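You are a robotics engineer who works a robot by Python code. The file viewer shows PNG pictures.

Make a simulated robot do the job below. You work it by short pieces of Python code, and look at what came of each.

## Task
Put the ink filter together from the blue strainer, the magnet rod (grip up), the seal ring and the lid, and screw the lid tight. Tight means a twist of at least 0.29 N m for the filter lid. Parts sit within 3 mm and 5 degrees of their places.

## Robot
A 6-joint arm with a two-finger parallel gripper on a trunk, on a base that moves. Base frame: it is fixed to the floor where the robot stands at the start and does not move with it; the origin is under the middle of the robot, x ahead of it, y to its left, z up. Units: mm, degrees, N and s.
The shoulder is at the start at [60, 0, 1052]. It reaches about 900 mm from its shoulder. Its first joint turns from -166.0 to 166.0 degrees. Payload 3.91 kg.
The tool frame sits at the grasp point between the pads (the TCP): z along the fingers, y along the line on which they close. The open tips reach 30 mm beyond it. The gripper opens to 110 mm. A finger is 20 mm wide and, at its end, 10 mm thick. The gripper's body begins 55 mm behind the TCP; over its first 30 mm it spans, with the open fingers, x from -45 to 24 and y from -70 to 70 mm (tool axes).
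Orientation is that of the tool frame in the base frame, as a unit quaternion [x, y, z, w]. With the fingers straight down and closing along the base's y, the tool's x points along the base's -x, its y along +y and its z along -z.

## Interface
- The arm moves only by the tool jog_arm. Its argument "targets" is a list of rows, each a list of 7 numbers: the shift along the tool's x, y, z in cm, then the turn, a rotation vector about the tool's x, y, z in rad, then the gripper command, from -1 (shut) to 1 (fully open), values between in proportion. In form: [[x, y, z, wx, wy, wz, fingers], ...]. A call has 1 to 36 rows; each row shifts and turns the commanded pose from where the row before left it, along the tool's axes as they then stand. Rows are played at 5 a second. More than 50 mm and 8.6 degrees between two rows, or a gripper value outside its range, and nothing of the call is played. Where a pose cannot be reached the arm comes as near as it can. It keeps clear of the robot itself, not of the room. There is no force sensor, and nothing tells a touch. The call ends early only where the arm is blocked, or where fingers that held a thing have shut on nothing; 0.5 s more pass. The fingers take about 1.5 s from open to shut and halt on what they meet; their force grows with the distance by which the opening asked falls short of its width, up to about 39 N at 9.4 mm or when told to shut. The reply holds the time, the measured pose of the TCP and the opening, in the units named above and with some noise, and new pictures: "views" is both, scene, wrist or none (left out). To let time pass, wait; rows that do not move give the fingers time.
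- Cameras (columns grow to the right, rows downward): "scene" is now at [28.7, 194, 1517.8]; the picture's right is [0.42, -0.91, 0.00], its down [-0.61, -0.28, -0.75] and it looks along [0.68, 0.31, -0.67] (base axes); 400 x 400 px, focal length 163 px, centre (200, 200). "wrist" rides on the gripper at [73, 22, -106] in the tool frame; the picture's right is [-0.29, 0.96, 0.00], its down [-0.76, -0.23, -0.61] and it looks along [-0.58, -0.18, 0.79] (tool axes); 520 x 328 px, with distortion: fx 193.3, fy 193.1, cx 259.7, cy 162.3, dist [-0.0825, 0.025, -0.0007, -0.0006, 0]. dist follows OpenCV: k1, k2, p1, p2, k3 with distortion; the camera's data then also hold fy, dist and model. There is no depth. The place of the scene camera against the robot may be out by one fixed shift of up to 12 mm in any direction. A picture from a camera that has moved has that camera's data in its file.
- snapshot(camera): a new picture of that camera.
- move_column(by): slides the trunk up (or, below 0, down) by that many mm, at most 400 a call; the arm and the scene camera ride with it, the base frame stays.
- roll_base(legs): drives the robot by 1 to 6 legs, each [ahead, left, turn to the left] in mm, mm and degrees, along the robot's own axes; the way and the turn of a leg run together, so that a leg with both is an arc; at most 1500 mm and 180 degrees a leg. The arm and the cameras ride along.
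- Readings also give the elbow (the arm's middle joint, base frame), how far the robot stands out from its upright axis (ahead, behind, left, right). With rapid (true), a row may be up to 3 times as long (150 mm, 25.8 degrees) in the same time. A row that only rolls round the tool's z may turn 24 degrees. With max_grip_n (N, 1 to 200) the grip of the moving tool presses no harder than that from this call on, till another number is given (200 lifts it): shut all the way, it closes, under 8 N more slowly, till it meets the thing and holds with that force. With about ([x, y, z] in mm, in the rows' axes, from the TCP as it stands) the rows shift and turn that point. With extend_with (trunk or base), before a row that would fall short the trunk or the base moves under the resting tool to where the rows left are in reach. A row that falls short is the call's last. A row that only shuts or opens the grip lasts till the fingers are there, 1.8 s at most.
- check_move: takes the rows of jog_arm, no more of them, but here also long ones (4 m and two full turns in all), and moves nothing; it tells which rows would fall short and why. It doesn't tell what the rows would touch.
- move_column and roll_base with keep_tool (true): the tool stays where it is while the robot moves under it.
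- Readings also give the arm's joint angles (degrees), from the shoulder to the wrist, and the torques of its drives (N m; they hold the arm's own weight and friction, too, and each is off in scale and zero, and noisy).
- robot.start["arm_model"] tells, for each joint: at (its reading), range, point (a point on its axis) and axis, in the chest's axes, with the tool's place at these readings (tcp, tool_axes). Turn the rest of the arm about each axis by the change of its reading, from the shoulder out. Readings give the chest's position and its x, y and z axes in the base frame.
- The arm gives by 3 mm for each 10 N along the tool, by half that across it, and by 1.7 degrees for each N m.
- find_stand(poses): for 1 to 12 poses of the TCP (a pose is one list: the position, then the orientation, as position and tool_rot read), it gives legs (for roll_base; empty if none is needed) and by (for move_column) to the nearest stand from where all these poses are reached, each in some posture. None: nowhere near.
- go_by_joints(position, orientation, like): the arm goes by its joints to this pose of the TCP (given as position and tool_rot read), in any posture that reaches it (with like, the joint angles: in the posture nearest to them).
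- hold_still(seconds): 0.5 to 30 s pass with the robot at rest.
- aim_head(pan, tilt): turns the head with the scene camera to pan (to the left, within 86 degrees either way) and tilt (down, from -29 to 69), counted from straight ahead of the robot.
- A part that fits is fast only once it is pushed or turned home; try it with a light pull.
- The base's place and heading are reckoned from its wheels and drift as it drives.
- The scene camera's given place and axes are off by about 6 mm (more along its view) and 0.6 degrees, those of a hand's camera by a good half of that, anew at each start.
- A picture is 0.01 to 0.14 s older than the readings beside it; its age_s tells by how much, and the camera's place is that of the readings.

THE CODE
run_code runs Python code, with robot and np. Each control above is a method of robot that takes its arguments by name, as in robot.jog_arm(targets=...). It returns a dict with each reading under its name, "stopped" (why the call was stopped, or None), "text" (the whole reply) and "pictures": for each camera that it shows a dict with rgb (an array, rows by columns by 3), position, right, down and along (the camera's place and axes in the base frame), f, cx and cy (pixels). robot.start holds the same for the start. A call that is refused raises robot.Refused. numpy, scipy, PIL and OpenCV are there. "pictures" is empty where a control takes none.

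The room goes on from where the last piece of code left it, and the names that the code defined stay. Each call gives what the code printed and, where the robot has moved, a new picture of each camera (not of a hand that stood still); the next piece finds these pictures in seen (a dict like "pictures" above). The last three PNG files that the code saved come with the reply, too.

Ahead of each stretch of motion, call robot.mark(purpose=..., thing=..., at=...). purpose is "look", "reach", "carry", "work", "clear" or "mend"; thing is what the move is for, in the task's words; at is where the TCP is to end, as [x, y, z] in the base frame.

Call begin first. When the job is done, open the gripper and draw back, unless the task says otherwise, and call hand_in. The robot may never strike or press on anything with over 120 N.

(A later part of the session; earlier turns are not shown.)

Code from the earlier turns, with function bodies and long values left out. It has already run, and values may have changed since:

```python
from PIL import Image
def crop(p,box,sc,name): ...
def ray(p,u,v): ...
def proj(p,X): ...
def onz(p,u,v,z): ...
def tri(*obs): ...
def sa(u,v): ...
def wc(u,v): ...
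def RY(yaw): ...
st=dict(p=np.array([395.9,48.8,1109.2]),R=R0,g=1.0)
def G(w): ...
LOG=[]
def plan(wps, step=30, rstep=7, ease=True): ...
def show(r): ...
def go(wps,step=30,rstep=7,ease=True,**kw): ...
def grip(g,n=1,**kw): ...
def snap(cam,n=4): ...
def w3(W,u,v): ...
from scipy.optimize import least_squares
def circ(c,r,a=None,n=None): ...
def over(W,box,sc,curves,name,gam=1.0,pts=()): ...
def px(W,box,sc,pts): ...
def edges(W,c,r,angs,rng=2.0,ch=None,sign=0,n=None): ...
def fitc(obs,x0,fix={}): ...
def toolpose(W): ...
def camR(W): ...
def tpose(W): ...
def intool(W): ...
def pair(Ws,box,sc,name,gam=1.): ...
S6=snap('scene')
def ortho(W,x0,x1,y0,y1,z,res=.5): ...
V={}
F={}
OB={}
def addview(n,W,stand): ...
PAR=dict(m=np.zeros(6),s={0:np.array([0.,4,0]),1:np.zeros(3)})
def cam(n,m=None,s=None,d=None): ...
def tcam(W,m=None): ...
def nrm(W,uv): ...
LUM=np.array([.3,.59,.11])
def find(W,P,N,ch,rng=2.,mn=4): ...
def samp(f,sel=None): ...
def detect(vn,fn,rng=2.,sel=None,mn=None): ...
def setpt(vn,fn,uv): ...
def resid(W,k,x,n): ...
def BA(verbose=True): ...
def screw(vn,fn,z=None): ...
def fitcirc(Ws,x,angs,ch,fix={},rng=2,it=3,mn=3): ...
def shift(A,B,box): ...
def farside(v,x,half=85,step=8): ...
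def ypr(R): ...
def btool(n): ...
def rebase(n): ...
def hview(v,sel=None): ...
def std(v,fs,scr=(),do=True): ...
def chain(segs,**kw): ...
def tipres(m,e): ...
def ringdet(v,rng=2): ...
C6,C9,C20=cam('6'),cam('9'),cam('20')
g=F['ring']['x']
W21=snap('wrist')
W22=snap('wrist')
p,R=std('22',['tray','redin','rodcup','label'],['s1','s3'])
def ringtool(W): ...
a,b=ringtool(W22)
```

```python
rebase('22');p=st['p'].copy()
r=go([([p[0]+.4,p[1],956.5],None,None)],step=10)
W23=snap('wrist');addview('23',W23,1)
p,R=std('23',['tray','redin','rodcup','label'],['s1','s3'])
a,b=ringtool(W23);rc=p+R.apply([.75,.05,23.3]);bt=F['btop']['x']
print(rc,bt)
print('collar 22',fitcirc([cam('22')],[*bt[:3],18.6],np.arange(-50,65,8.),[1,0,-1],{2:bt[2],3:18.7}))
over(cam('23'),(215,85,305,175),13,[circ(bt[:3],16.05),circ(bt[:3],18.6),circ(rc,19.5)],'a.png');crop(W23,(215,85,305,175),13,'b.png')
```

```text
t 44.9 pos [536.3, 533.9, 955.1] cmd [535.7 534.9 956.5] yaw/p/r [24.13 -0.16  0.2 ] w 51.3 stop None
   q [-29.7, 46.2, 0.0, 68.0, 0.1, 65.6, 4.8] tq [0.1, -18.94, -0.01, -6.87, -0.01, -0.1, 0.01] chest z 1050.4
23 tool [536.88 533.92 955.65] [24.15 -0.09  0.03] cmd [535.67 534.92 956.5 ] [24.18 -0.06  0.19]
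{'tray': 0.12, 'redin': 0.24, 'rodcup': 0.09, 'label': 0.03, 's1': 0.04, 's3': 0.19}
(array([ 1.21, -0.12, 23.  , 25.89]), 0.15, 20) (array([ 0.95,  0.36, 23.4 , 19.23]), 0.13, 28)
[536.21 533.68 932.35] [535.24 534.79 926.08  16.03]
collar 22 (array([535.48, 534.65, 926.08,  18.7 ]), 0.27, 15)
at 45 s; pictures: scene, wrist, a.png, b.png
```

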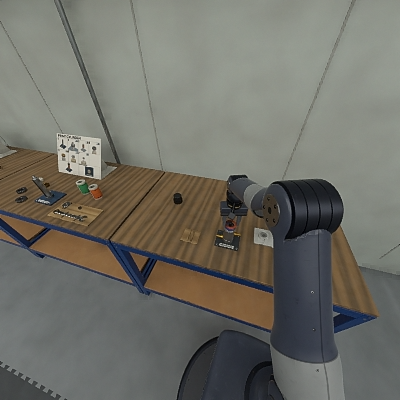

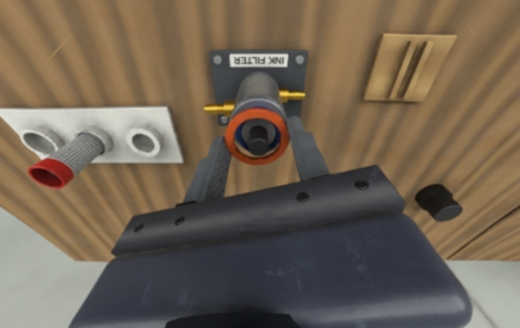

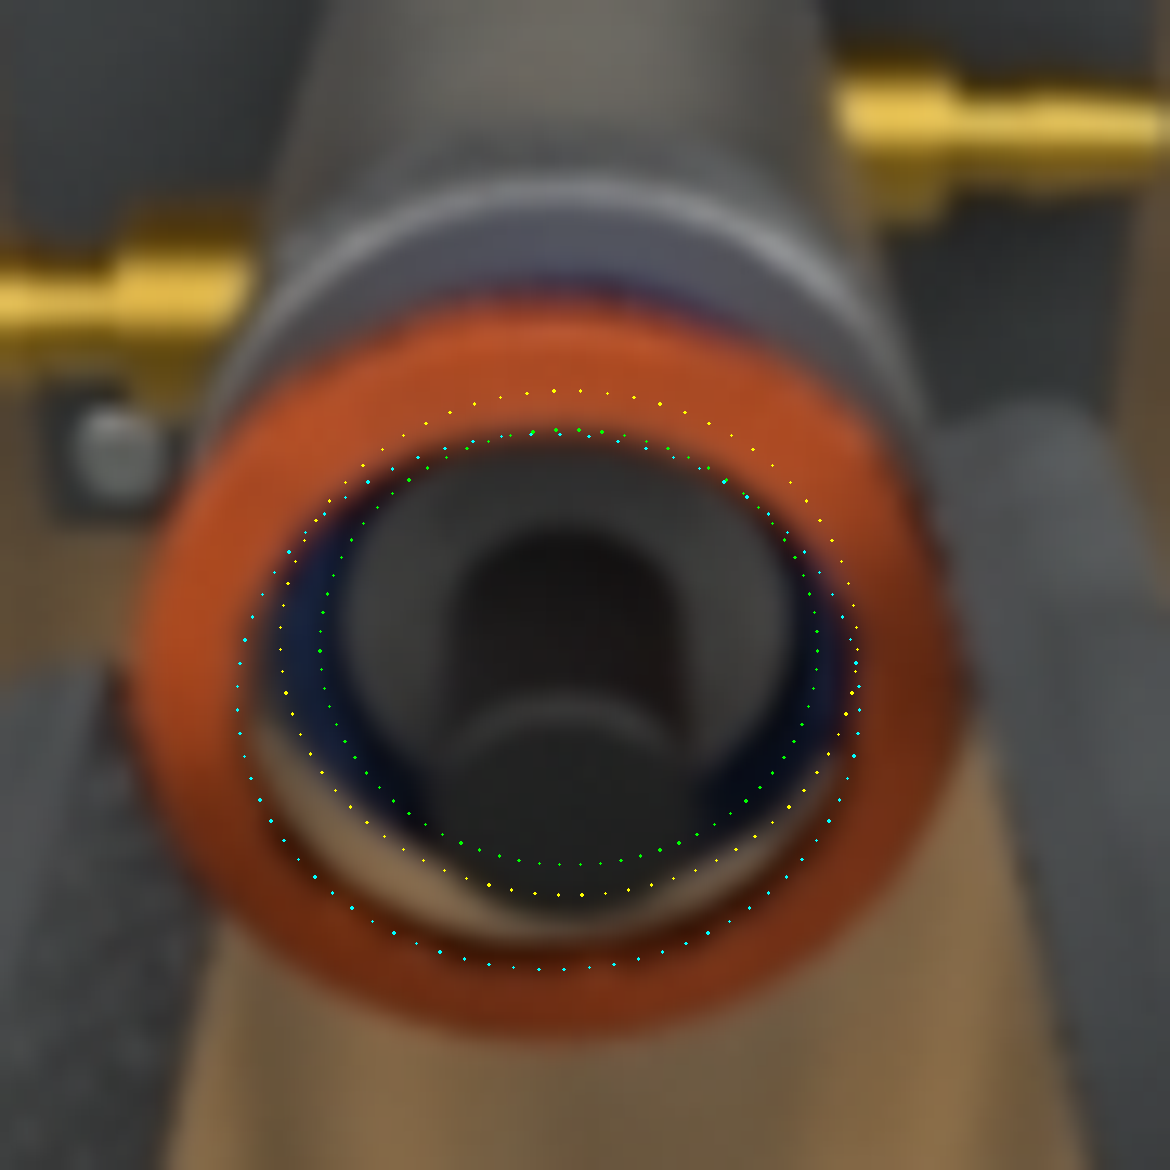

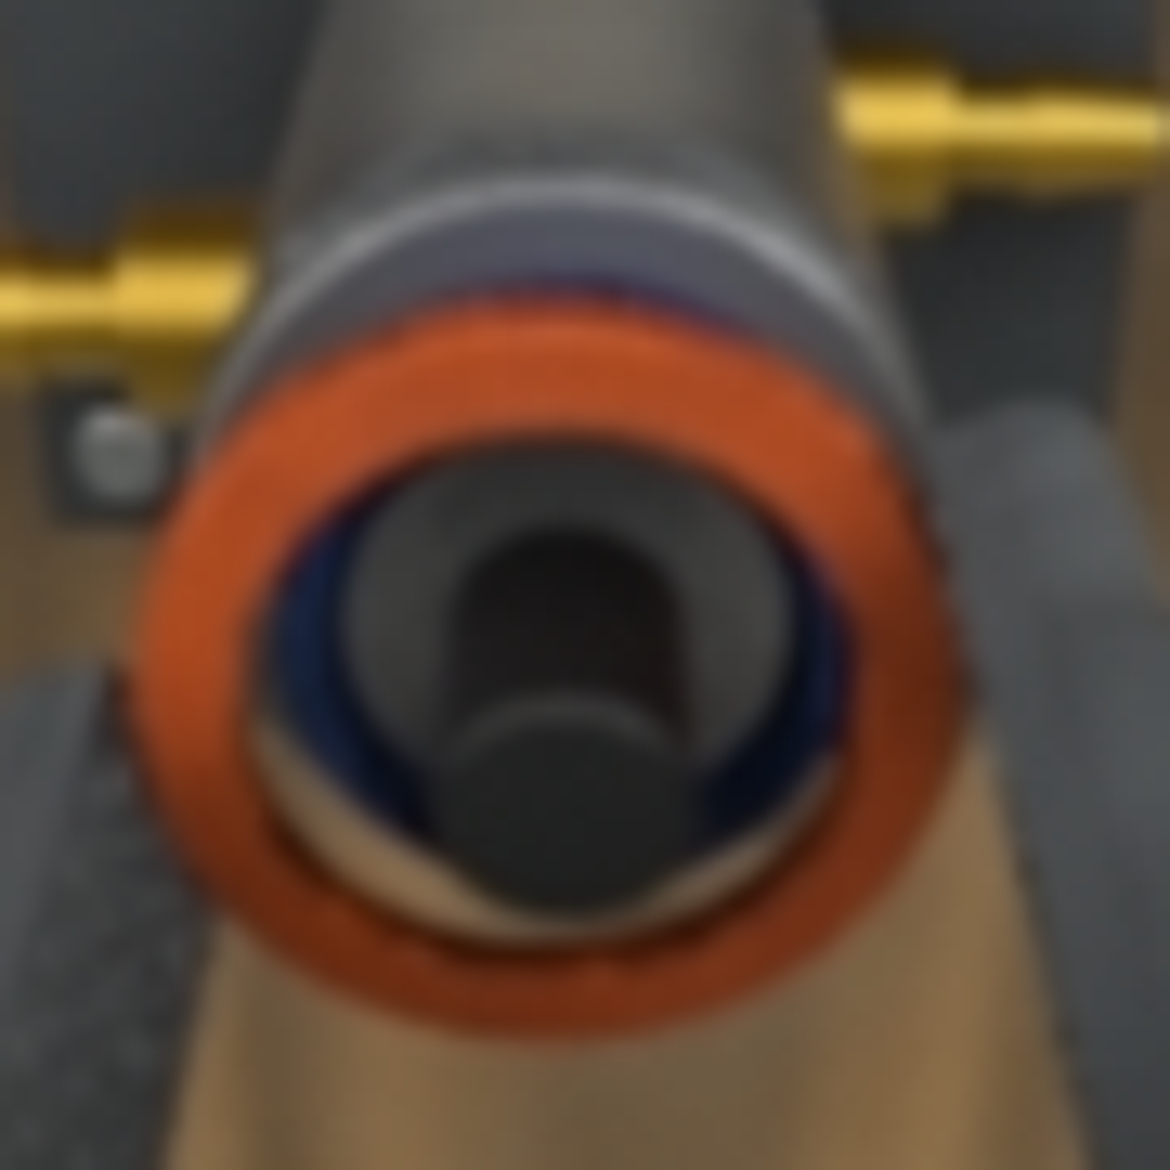

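```python
def quick(v,W,fs,scr,stand=1):
    addview(v,W,stand)
    for rng in (2.5,1.5):
        for f in fs:
            if f=='rodcup': detect(v,f,rng,farside(v,F[f]['x'],110,15)+180)
            else: detect(v,f,1.3 if f in('redin','btop') else rng)
        for s_ in scr: screw(v,s_)
        def fun(d):
            C=cam(v,d=d);r=np.concatenate([resid(C,F[f]['k'],F[f]['x'],n) for (vv,f),(uv,n) in OB.items() if vv==v])/.4
            return np.r_[np.sign(r)*np.sqrt(np.log1p(r*r)),d/[.6,.6,.6,.06,.06,.06]]
        V[v]['d']=least_squares(fun,V[v]['d']).x
    p,R=btool(v);print(v,'tool',p,ypr(R),'cmd',st['p'],ypr(st['R']))
    print({f:round(float(np.median(abs(resid(cam(v),F[f]['k'],F[f]['x'],n)))),2) for (vv,f),(uv,n) in OB.items() if vv==v})
    return p,R
r=go([(st['p']+[-.6,1.0,-1.2],None,None)],step=1,ease=False)
W24=snap('wrist')
p,R=quick('24',W24,['tray','redin','rodcup','label'],['s1','s3'])
a,b=ringtool(W24);rc=p+R.apply([.95,.1,23.3]);print(rc,bt)
pair([W23,W24],(218,90,298,175),10,'a.png',.8)
```

```text
t 45.7 pos [535.5, 535.3, 952.9] cmd [535.1 535.9 955.3] yaw/p/r [24.13 -0.16  0.2 ] w 51.3 stop None
   q [-29.9, 46.3, 0.0, 68.2, 0.1, 65.2, 5.0] tq [0.11, -18.79, -0.09, -6.53, 0.02, -0.07, 0.0] chest z 1050.4
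24 tool [536.04 534.8  953.81] [24.13 -0.18  0.07] cmd [535.07 535.92 955.3 ] [24.18 -0.06  0.19]
{'tray': 0.21, 'redin': 0.2, 'rodcup': 0.07, 'label': 0.04, 's1': 0.12, 's3': 0.11}
(array([ 1.36, -0.11, 23.  , 26.01]), 0.17, 20) (array([ 1.11,  0.44, 23.4 , 19.08]), 0.1, 28)
[535.19 534.56 930.51] [535.24 534.79 926.08  16.03]
at 46 s; pictures: scene, wrist, a.png
```

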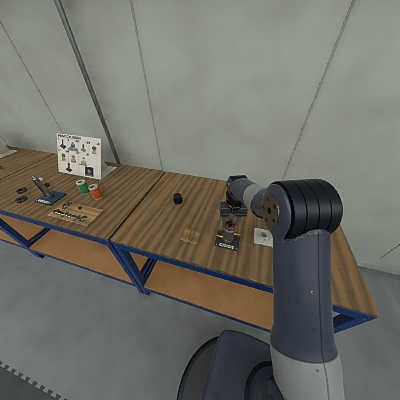

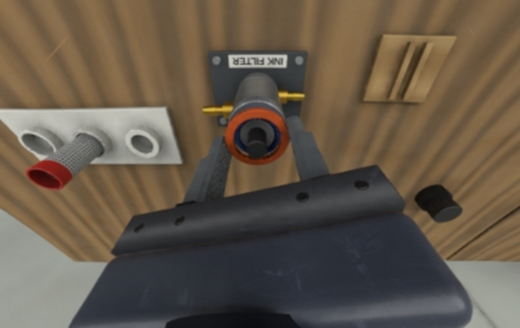

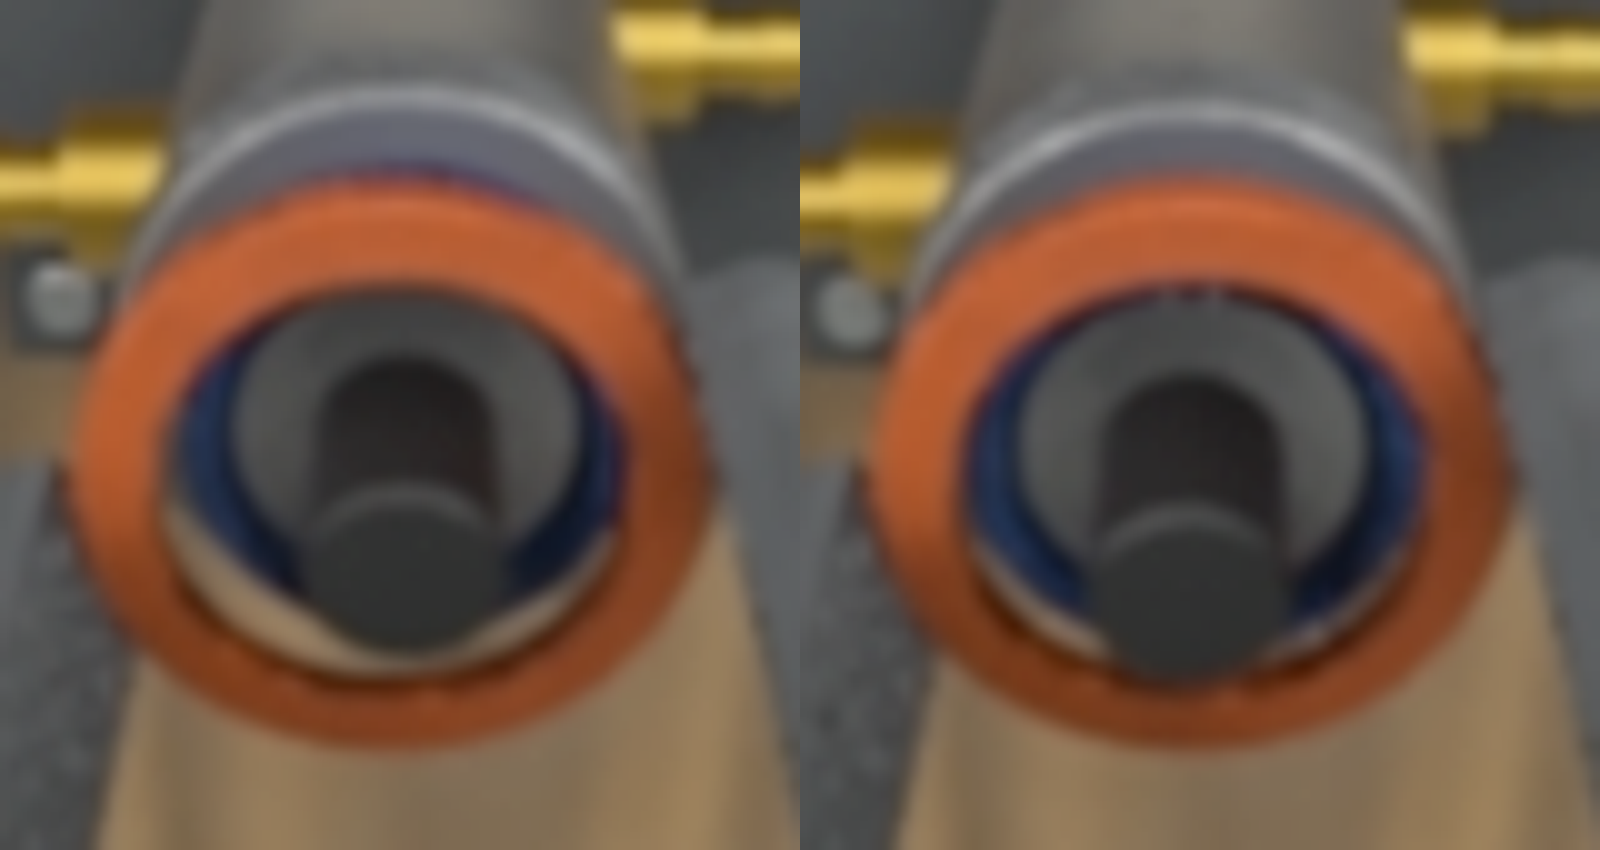

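```python
r=go([(st['p']+[0,0.1,-12.8],None,None)],step=3,ease=False)
W25=snap('wrist')
p,R=quick('25',W25,['tray','redin','rodcup','label'],['s1','s3'])
a,b=ringtool(W25)
pair([W24,W25],(218,90,298,180),10,'a.png',.8)
```

```text
t 47.0 pos [537.6, 535.0, 940.9] cmd [535.1 536.  942.5] yaw/p/r [24.13 -0.16  0.2 ] w 51.3 stop None
   q [-29.8, 47.4, 0.0, 68.6, 0.1, 63.8, 4.9] tq [0.6, -19.15, -0.08, -6.44, 0.04, -0.16, -0.07] chest z 1050.4
25 tool [536.79 535.24 941.86] [24.16 -0.1   0.06] cmd [535.07 536.02 942.5 ] [24.18 -0.06  0.19]
{'tray': 0.12, 'redin': 0.19, 'rodcup': 0.1, 'label': 0.1, 's1': 0.13, 's3': 0.07}
(array([-2.31, -1.39, 23.  , 23.63]), 0.31, 12) (array([ 1.1 ,  0.42, 23.4 , 19.19]), 0.26, 28)
at 47 s; pictures: scene, wrist, a.png
```

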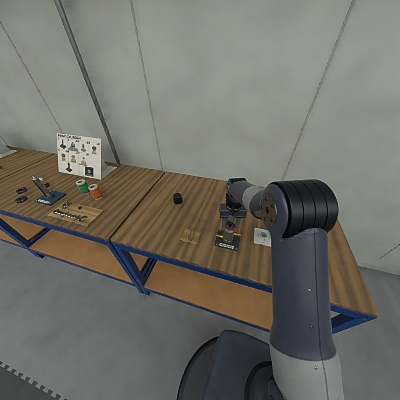

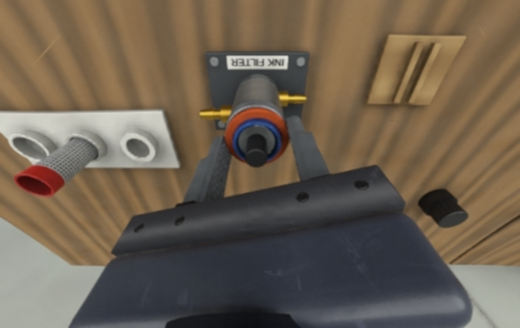

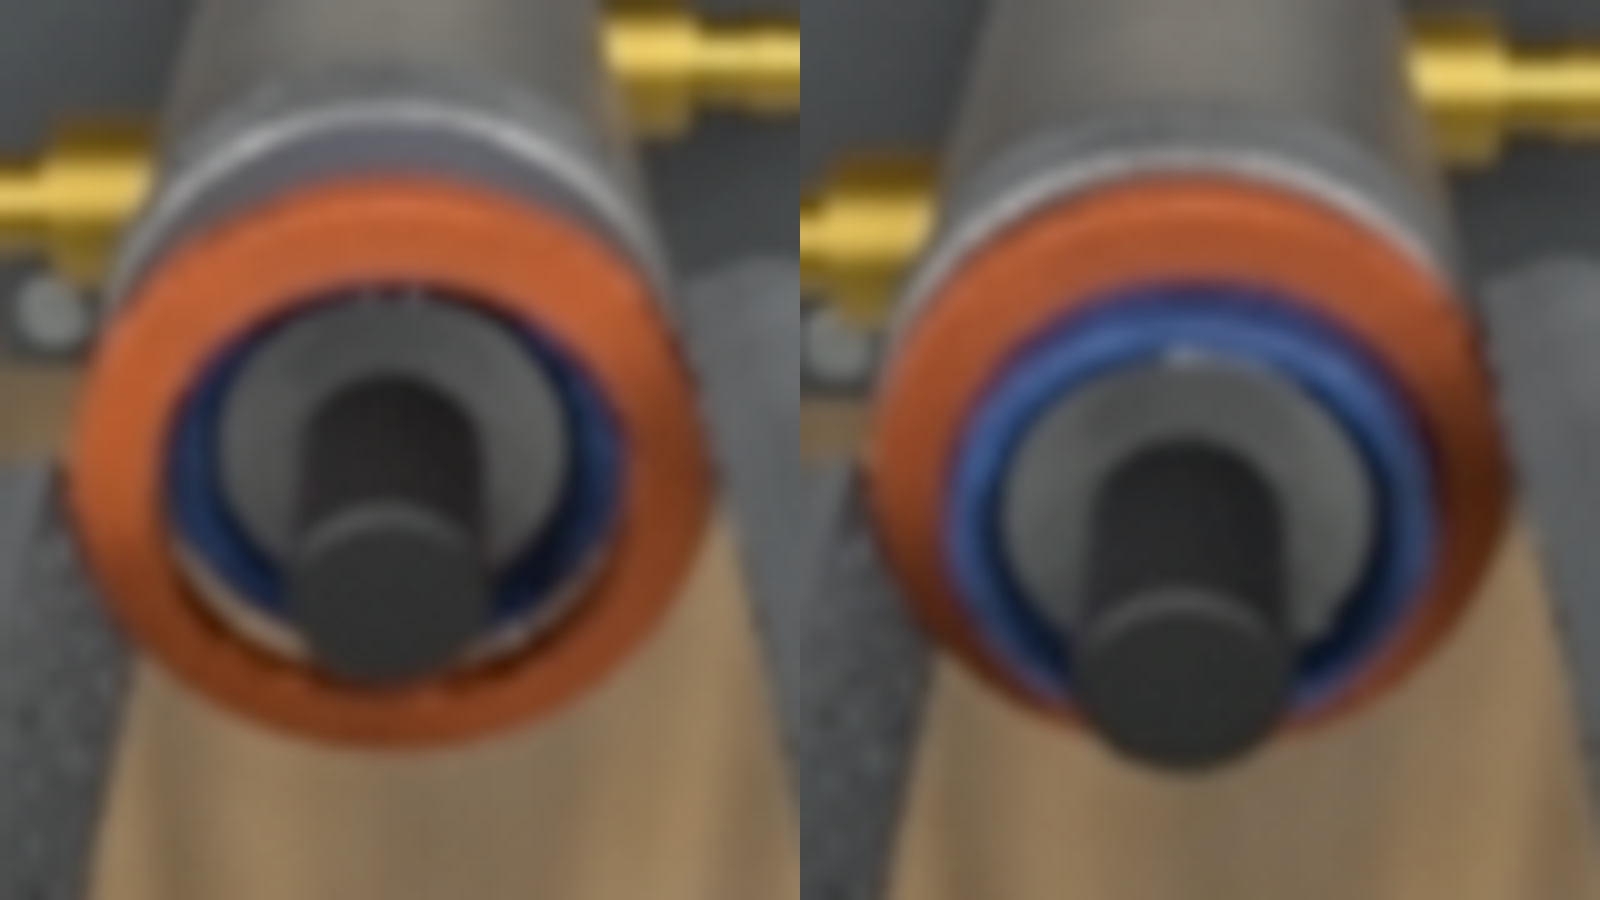

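```python
robot.mark(purpose='clear',thing='seal ring',at=[536,535,995])
r=grip(G(62))
W26=snap('wrist')
p,R=quick('26',W26,['tray','redin','rodcup','label'],['s1','s3'])
pair([W25,W26],(218,90,298,180),10,'a.png',.8)
C6,C9,C16=cam('6'),cam('9'),cam('16')
l0=tri(w3(C6,1362,523),(C9,456,219));print(l0)
Cs=[cam(v) for v in('6','7','8','9','15','16','19','22')]
lt=fitcirc(Cs,[*l0[0],24],np.arange(-25,140,8.),LUM,rng=3);print('lid top',lt);lt=lt[0]
lb=fitcirc(Cs,[*lt[:2],805,30],np.arange(155,320,8.),LUM,{0:lt[0],1:lt[1]},rng=3);print('lid base',lb);lb=lb[0]
over(C9,(405,175,485,240),14,[circ(lt[:3],lt[3]),circ(lb[:3],lb[3]),circ([*lb[:2],lb[2]+22],lb[3])],'b.png',.5)
```

```text
t 47.7 pos [537.8, 535.3, 941.1] cmd [535.1 536.  942.5] yaw/p/r [24.24 -0.11 -0.02] w 62.4 stop None
   q [-29.8, 47.4, 0.0, 68.4, 0.0, 64.0, 4.9] tq [0.08, -18.89, -0.08, -6.75, 0.0, 0.03, 0.02] chest z 1050.4
26 tool [537.24 535.03 941.42] [24.16 -0.02  0.04] cmd [535.07 536.02 942.5 ] [24.18 -0.06  0.19]
{'tray': 0.11, 'redin': 0.21, 'rodcup': 0.1, 'label': 0.1, 's1': 0.07, 's3': 0.02}
(array([697.9, 930.9, 848.8]), [1.3, 1.3])
lid top (array([693.81, 917.1 , 857.5 ,  23.44]), 0.44, 168)
lid base (array([693.81, 917.1 , 804.28,  28.59]), 0.37, 168)
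at 48 s; pictures: scene, wrist, a.png, b.png
```

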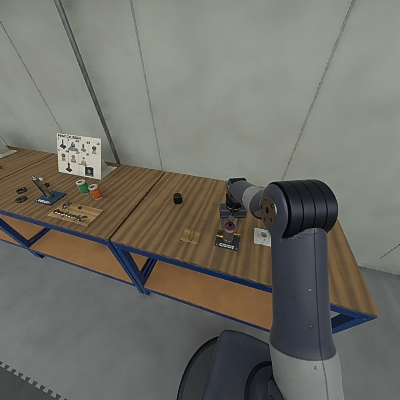

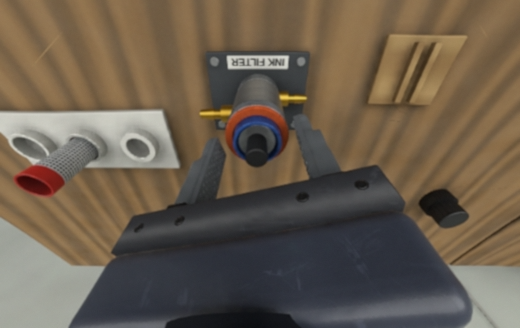

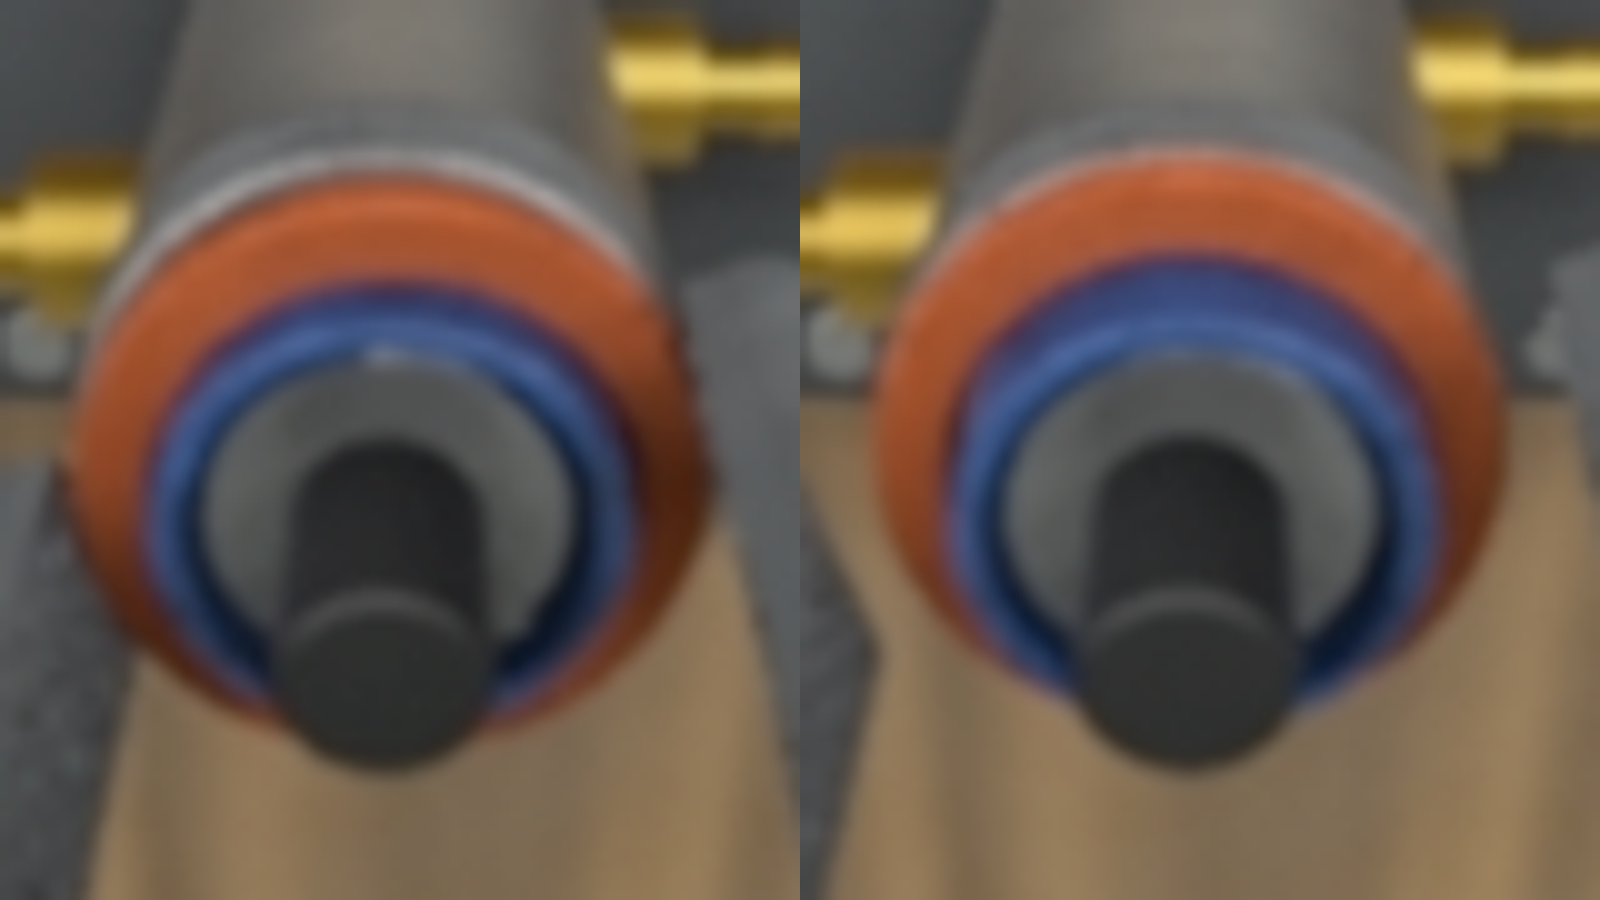

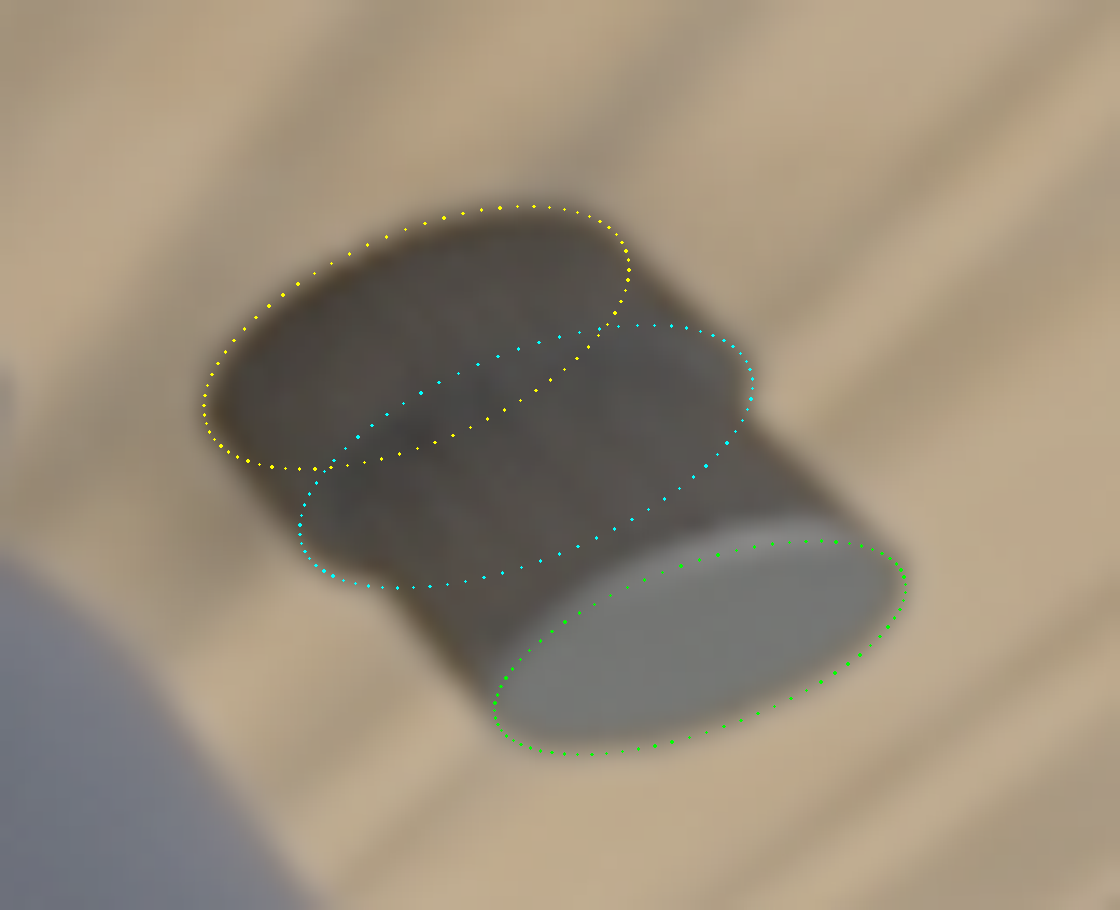

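```python
print('edge',onz(cam('0'),214.5,105,804),onz(cam('0'),440,0,804),onz(S6,110,240,804),onz(S6,295,296,804))
p=st['p'].copy()
r=go([(p+[0,0,45],None,None),([560,520,1005],None,G(68)),([590,485,1005],None,G(72))],step=24)
W27=snap('wrist');quick('27',W27,['tray','redin','rodcup','label','bcup'],['s1','s2','s3'])
robot.mark(purpose='reach',thing='lid',at=[694,917,861])
r=robot.roll_base(legs=[[-29,470,0]]);LOG.append(r);print(r['text'])
W28=snap('wrist');print(tpose(W28)[0],ypr(tpose(W28)[1]))
crop(W28,(0,0,520,328),3,'a.png');crop(W27,(260,15,380,115),11,'b.png')
```

```text
edge [440.55 -67.22 804.  ] [377.41 383.11 804.  ] [ 298.18 1087.99  804.  ] [399.13 215.26 804.  ]
t 49.8 pos [591.5, 483.1, 1003.0] cmd [ 590.  485. 1005.] yaw/p/r [24.24  0.    0.  ] w 71.9 stop None
   q [-22.4, 46.9, 0.0, 57.5, 0.1, 75.5, -2.5] tq [0.57, -20.15, -0.09, -7.25, -0.04, 0.04, -0.05] chest z 1050.4
27 tool [ 591.14  482.36 1004.78] [24.18  0.07  0.16] cmd [ 590.  485. 1005.] [24.18 -0.06  0.19]
{'tray': 0.1, 'redin': 0.09, 'rodcup': 0.1, 'label': 0.05, 'bcup': 0.11, 's1': 0.12, 's2': 0.23, 's3': 0.1}
time_s: 52.9
position: [569.6, 968.0, 1002.8]
tool_rot: [-0.205, 0.979, 0.001, 0.001]
grip_width: 71.9
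joint angles: [-22.4, 46.9, 0.0, 57.5, 0.0, 75.5, -2.4]
joint torques: [0.19, -19.45, -0.1, -7.41, -0.02, 0.01, 0.0]
elbow: [270.0, 849.4, 1323.0]
trunk travel left (down, up): [-492.0, 98.0]
robot x, y, heading: [-13.4, 764.3, -1.0]
stands out: [632.0, 296.0, 296.0, 296.0]
chest position: [-15.6, 766.3, 1052.0]
chest axes: [[0.9998, -0.0219, -0.001], [0.0219, 0.9998, -0.0011], [0.001, 0.001, 1.0]]
head pan, tilt: [24.6, 41.8]
[ 570.99  968.5  1004.54] [23.72 -0.04  0.02]
at 53 s; pictures: scene, wrist, a.png, b.png
```

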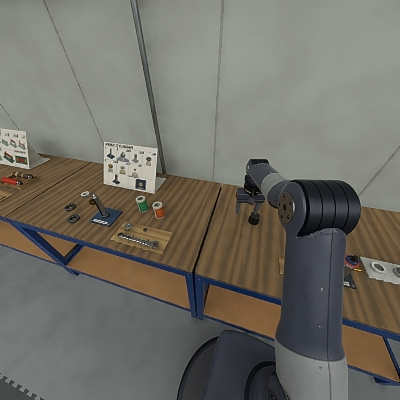

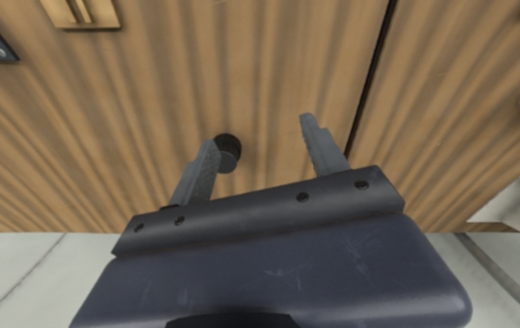

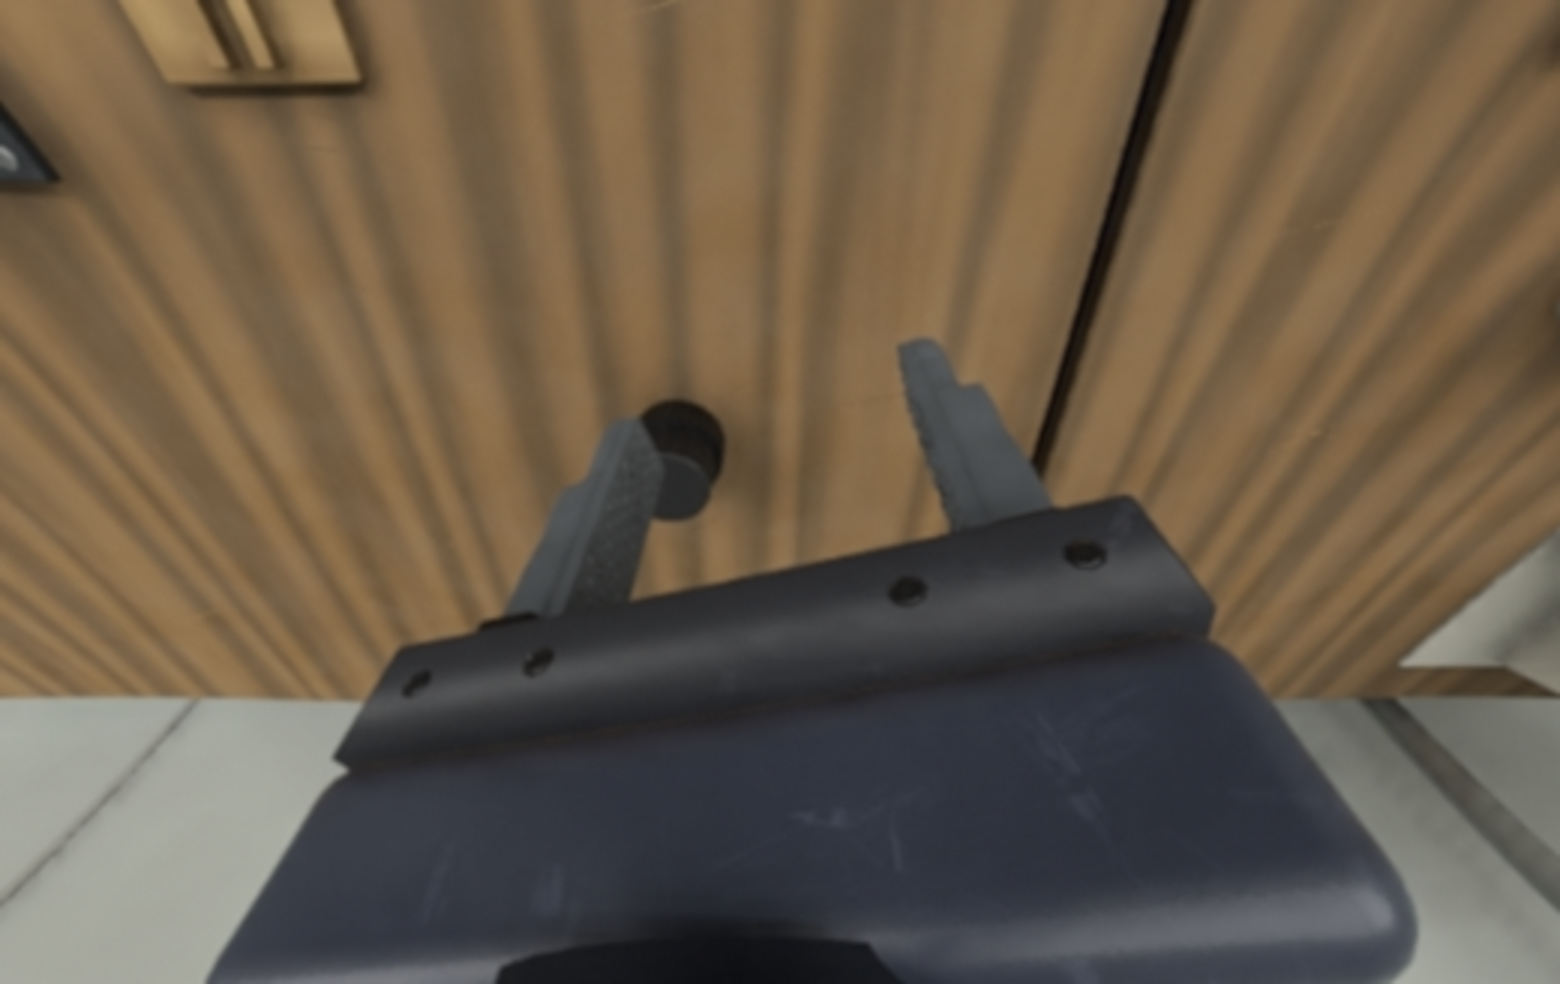

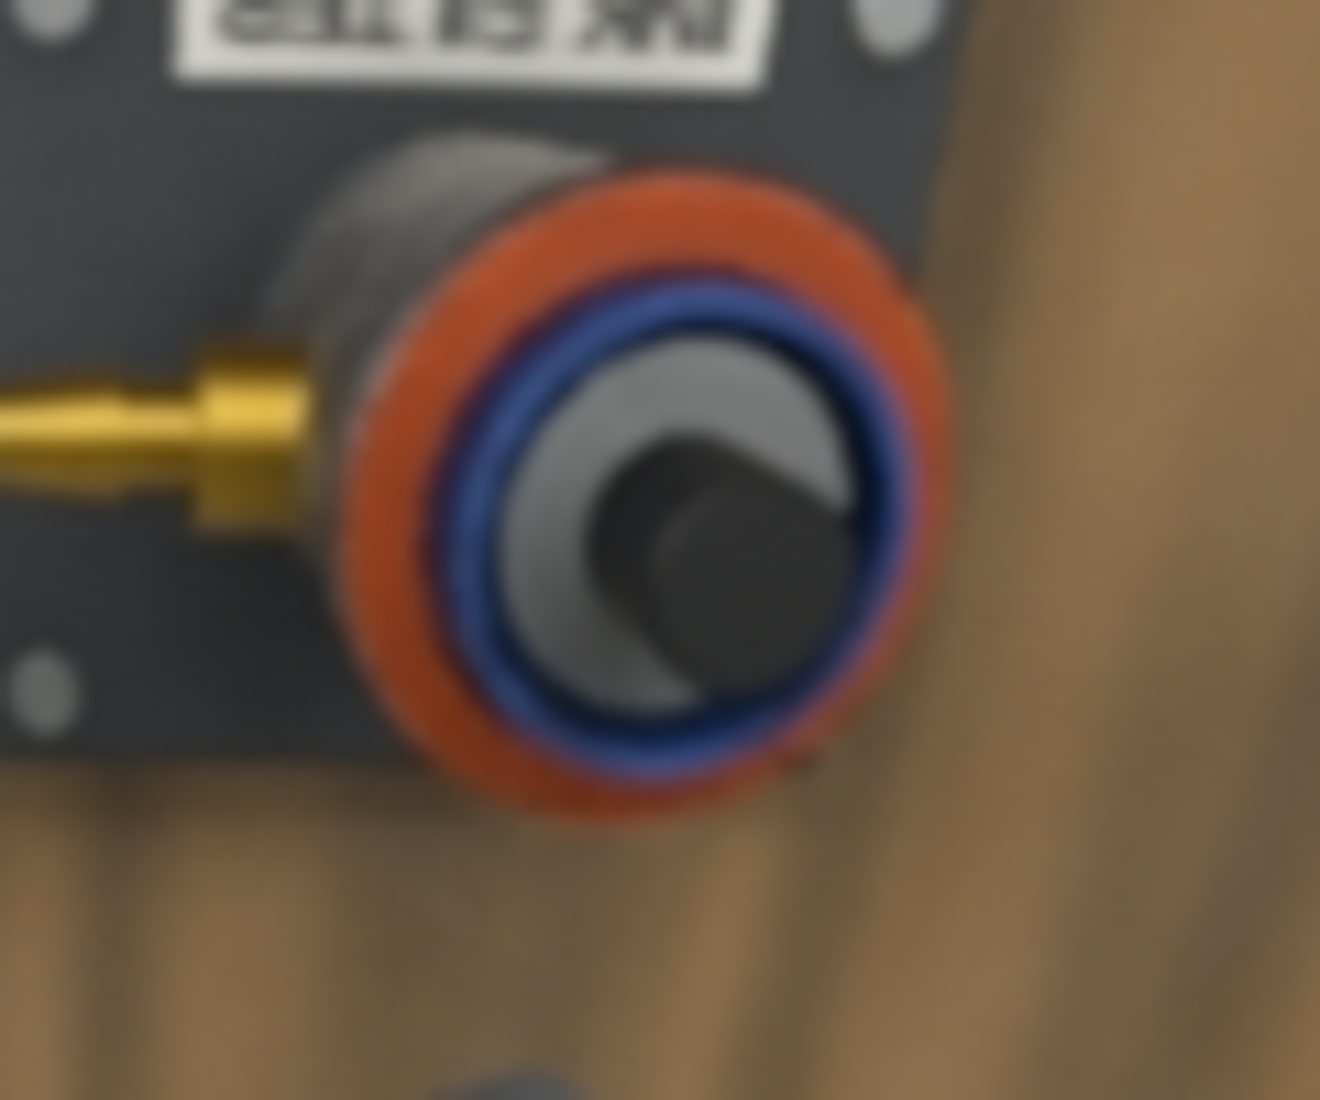

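```python
PAR['s'][2]=np.zeros(3);addview('28',W28,2)
C=cam('28')
print(onz(*w3(C,362,81),808),onz(*w3(C,167,82),808),onz(*w3(C,672,487),857.5))
F['lidtop']=dict(k='c',x=lt.copy(),ch=LUM,mn=8);F['lidbase']=dict(k='c',x=lb.copy(),ch=LUM,mn=8)
F['board']=dict(k='r',x=np.array([480.6,719,808,7.5,40,45.]),ch=-LUM,mn=3)
a=fitcirc([C],lt,np.arange(-25,85,8.),LUM,{2:lt[2],3:lt[3]},rng=4);print(a)
PAR['s'][2][:2]=lt[:2]-a[0][:2]
for rng in (2.5,1.5):
    for v in('6','7','9','15','16','19','22','27'):
        detect(v,'lidtop',rng,farside(v,lt,85,12));detect(v,'lidbase',rng,farside(v,lt,75,12)+180)
    for v in('6','9','16','20','22','27','28'): detect(v,'board',rng)
    detect('28','lidtop',rng,np.arange(-25,80,7.));detect('28','lidbase',rng,np.arange(100,215,7.))
    BA(False)
print(PAR,{k:F[k]['x'] for k in('lidtop','lidbase','board','hin')})
print({f:round(float(np.median(abs(resid(cam('28'),F[f]['k'],F[f]['x'],n)))),2) for (vv,f),(uv,n) in OB.items() if vv=='28'})
rebase('28');print(st['p'],ypr(st['R']));L=F['lidtop']['x']
print(robot.check_move(targets=plan([([L[0],L[1],915],RY(135),G(72)),([L[0],L[1],860],None,None),([L[0],L[1],900],None,None),([535,535,1020],None,None),([535,535,950],None,None)],step=60,rstep=20)[0])['text'])
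```

```text
[517.34 772.57 808.  ] [528.04 683.39 808.  ] [694.77 923.96 857.5 ]
(array([697.61, 921.62, 857.5 ,  23.44]), 0.24, 14)
{'m': array([ 5.67,  3.56, -8.58,  0.17, -0.19, -0.18]), 's': {1: array([0., 0., 0.]), 0: array([ 2.18,  1.15, -0.18]), 2: array([-2.68, -3.65,  0.18])}} {'lidtop': array([694.49, 917.97, 856.63,  23.66]), 'lidbase': array([694.56, 918.03, 803.34,  28.7 ]), 'board': array([480.64, 718.95, 808.1 ,   7.49,  39.57,  44.69]), 'hin': array([534.88, 534.17, 910.72,  19.07])}
{'board': 0.09, 'lidtop': 0.08, 'lidbase': 0.07}
[ 566.93  964.93 1004.78] [23.9  -0.04  0.01]
every row is in reach
at 53 s; pictures: scene, wrist
```

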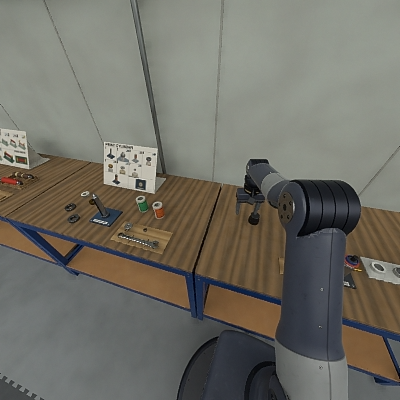

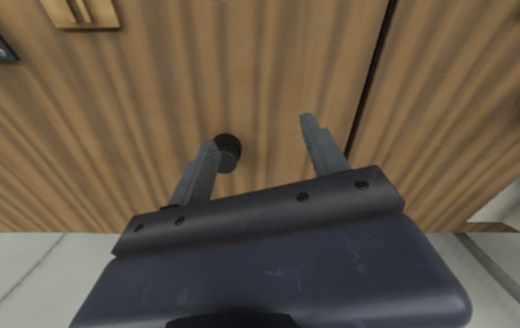

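```python
r=go([([L[0]-6,L[1]+2,925],RY(125),G(70)),([L[0],L[1],903],RY(132),None)],step=24,rstep=8.2)
W29=snap('wrist');addview('29',W29,2);print(btool('29')[0],ypr(btool('29')[1]))
B=F['lidbase']['x']
over(cam('29'),(200,70,320,180),10,[circ(L[:3],L[3]),circ(B[:3],B[3]),circ([*B[:2],B[2]+22],B[3])],'a.png',.5);crop(W29,(0,0,520,328),3,'b.png')
```

```text
t 56.6 pos [695.9, 919.5, 903.4] cmd [694.5 918.  903. ] yaw/p/r [131.84   0.05   0.1 ] w 71.9 stop None
   q [-14.7, 73.8, 0.0, 23.5, 0.0, 82.8, -118.3] tq [0.31, -25.31, -0.03, -7.24, 0.0, -0.13, 0.02] chest z 1052.0
[692.92 916.61 903.84] [131.98   0.14   0.22]
at 57 s; pictures: scene, wrist, a.png, b.png
```

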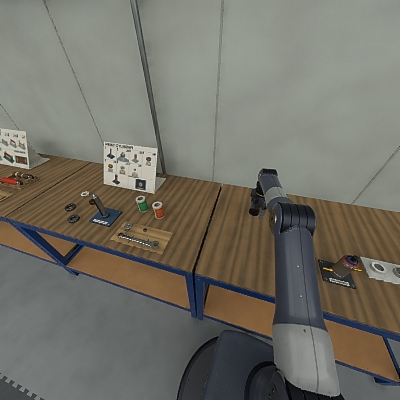

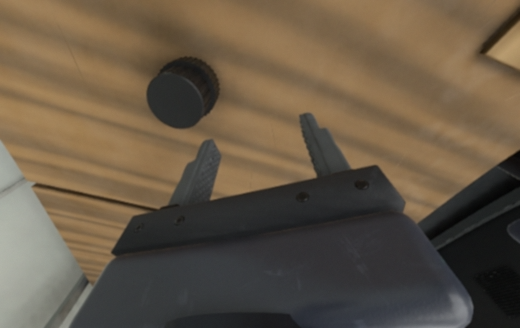

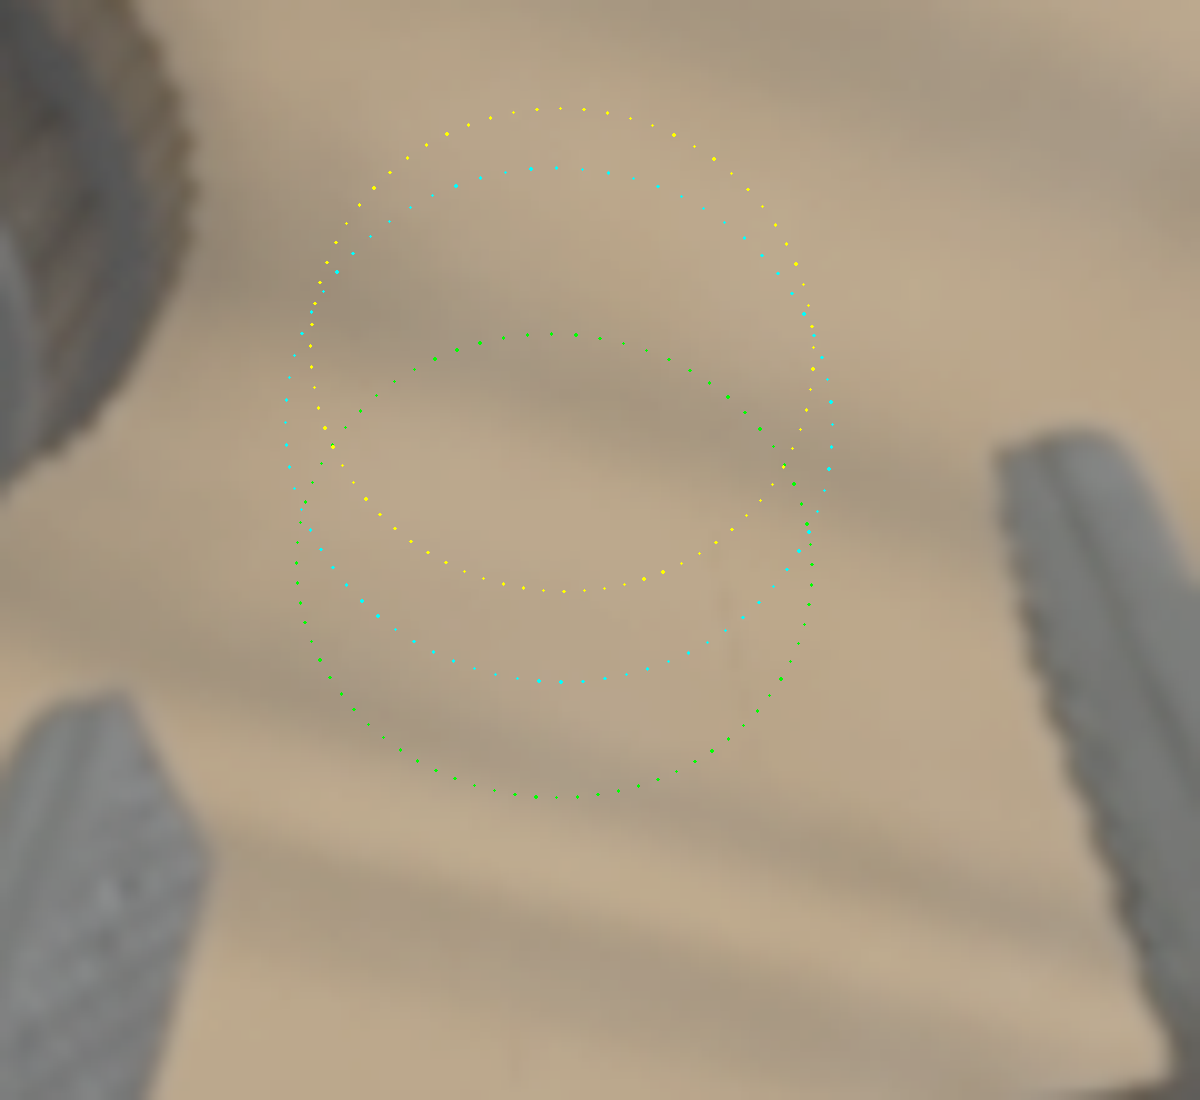

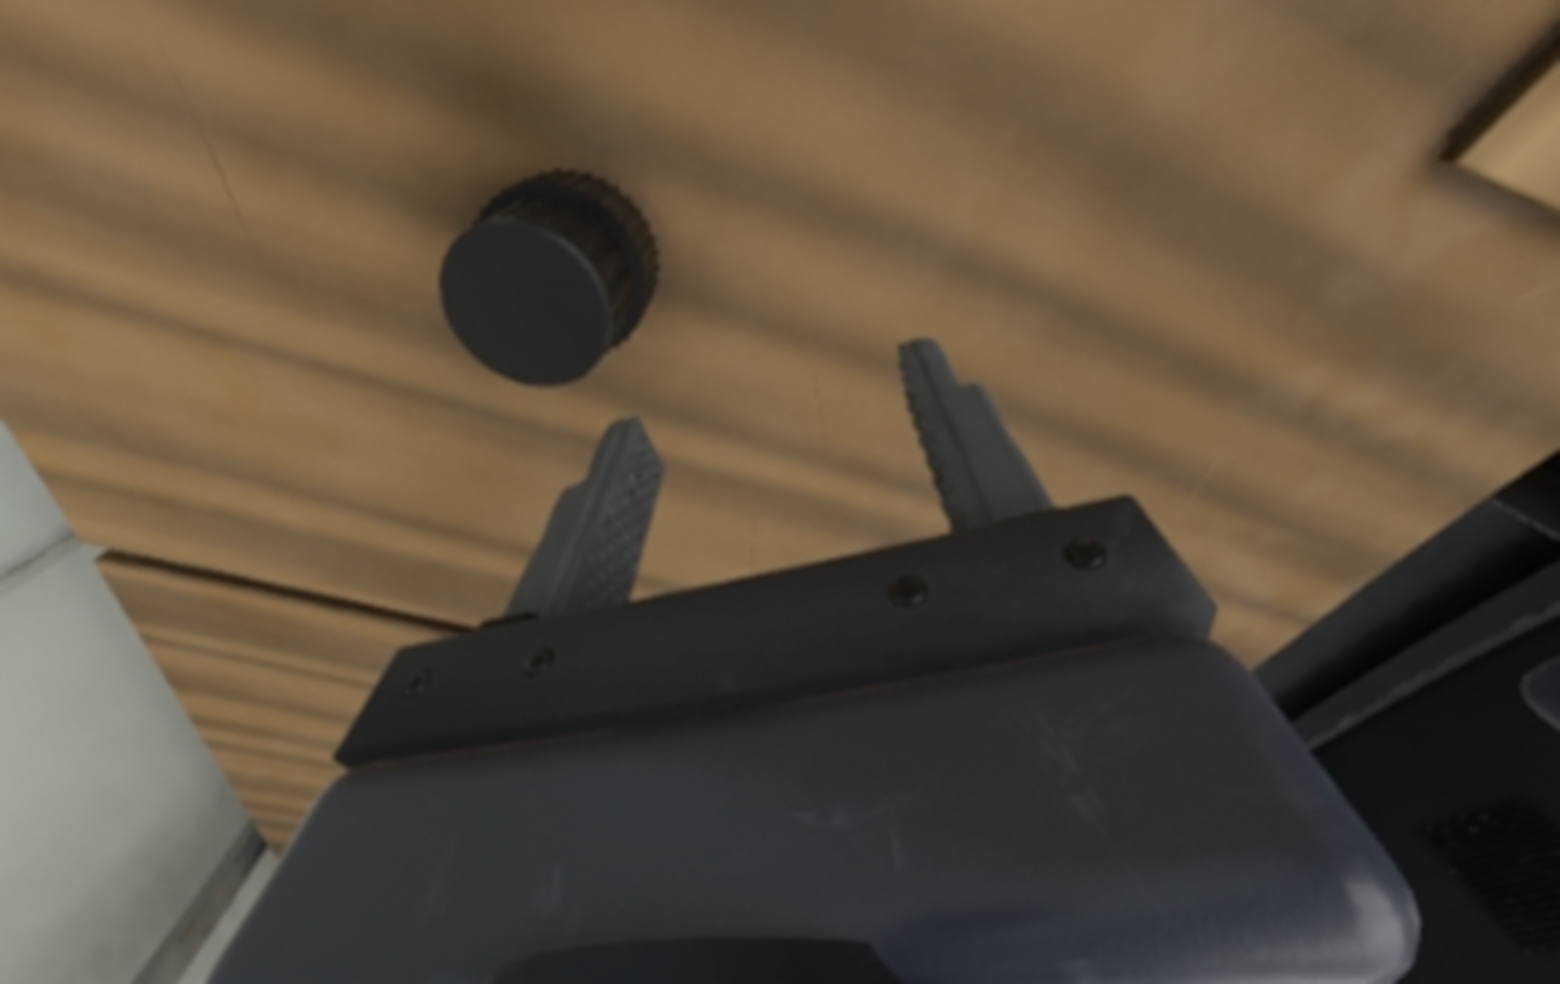

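```python
C=cam('29')
print('board corner',onz(*w3(C,1452,160),808),'before',onz(*w3(cam('28'),362,81),808))
l2=onz(*w3(C,526,303),856.6);print('lid',l2)
print(fitcirc([C],[*l2,23.7],farside('29',l2,80),LUM,{2:856.6},rng=4))
Sa=LOG[-2]['pictures']['scene'];Sb=snap('scene')
print(proj(Sa,L[:3]),proj(Sb,l2))
pair([Sa,Sb],(215,155,305,245),9,'a.png')
Wn=snap('wrist');print(np.abs(Wn['rgb'].astype(int)-W29['rgb']).mean())
Image.fromarray(np.hstack([ortho(cam(v),560,860,760,1060,803.5,.5) for v in('28','29')])).save('b.png')
print(LOG[-1]['text'])
```

```text
board corner [514.23 766.7  808.  ] before [513.87 768.69 808.  ]
lid [767.22 923.01 856.6 ]
(array([766.63, 925.  , 856.6 ,  24.55]), 0.07, 21)
[[255.87 216.18]] [[256.98 207.36]]
0.9309783458411507
time_s: 56.6
position: [695.9, 919.5, 903.4]
tool_rot: [0.913, -0.408, 0.0, 0.001]
grip_width: 71.9
joint angles: [-14.7, 73.8, 0.0, 23.5, 0.0, 82.8, -118.3]
joint torques: [0.31, -25.31, -0.03, -7.24, 0.0, -0.13, 0.02]
elbow: [373.4, 843.1, 1181.6]
joints allow a turn about the tool's z of: [290.0, -50.0]
trunk travel left (down, up): [-492.0, 98.0]
robot x, y, heading: [-13.4, 764.2, -1.0]
stands out: [767.0, 296.0, 296.0, 296.0]
chest position: [-15.2, 766.0, 1052.0]
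chest axes: [[0.9998, -0.0219, -0.0014], [0.0219, 0.9998, -0.0009], [0.0014, 0.0009, 1.0]]
head pan, tilt: [24.6, 41.8]
at 57 s; pictures: a.png, b.png
```

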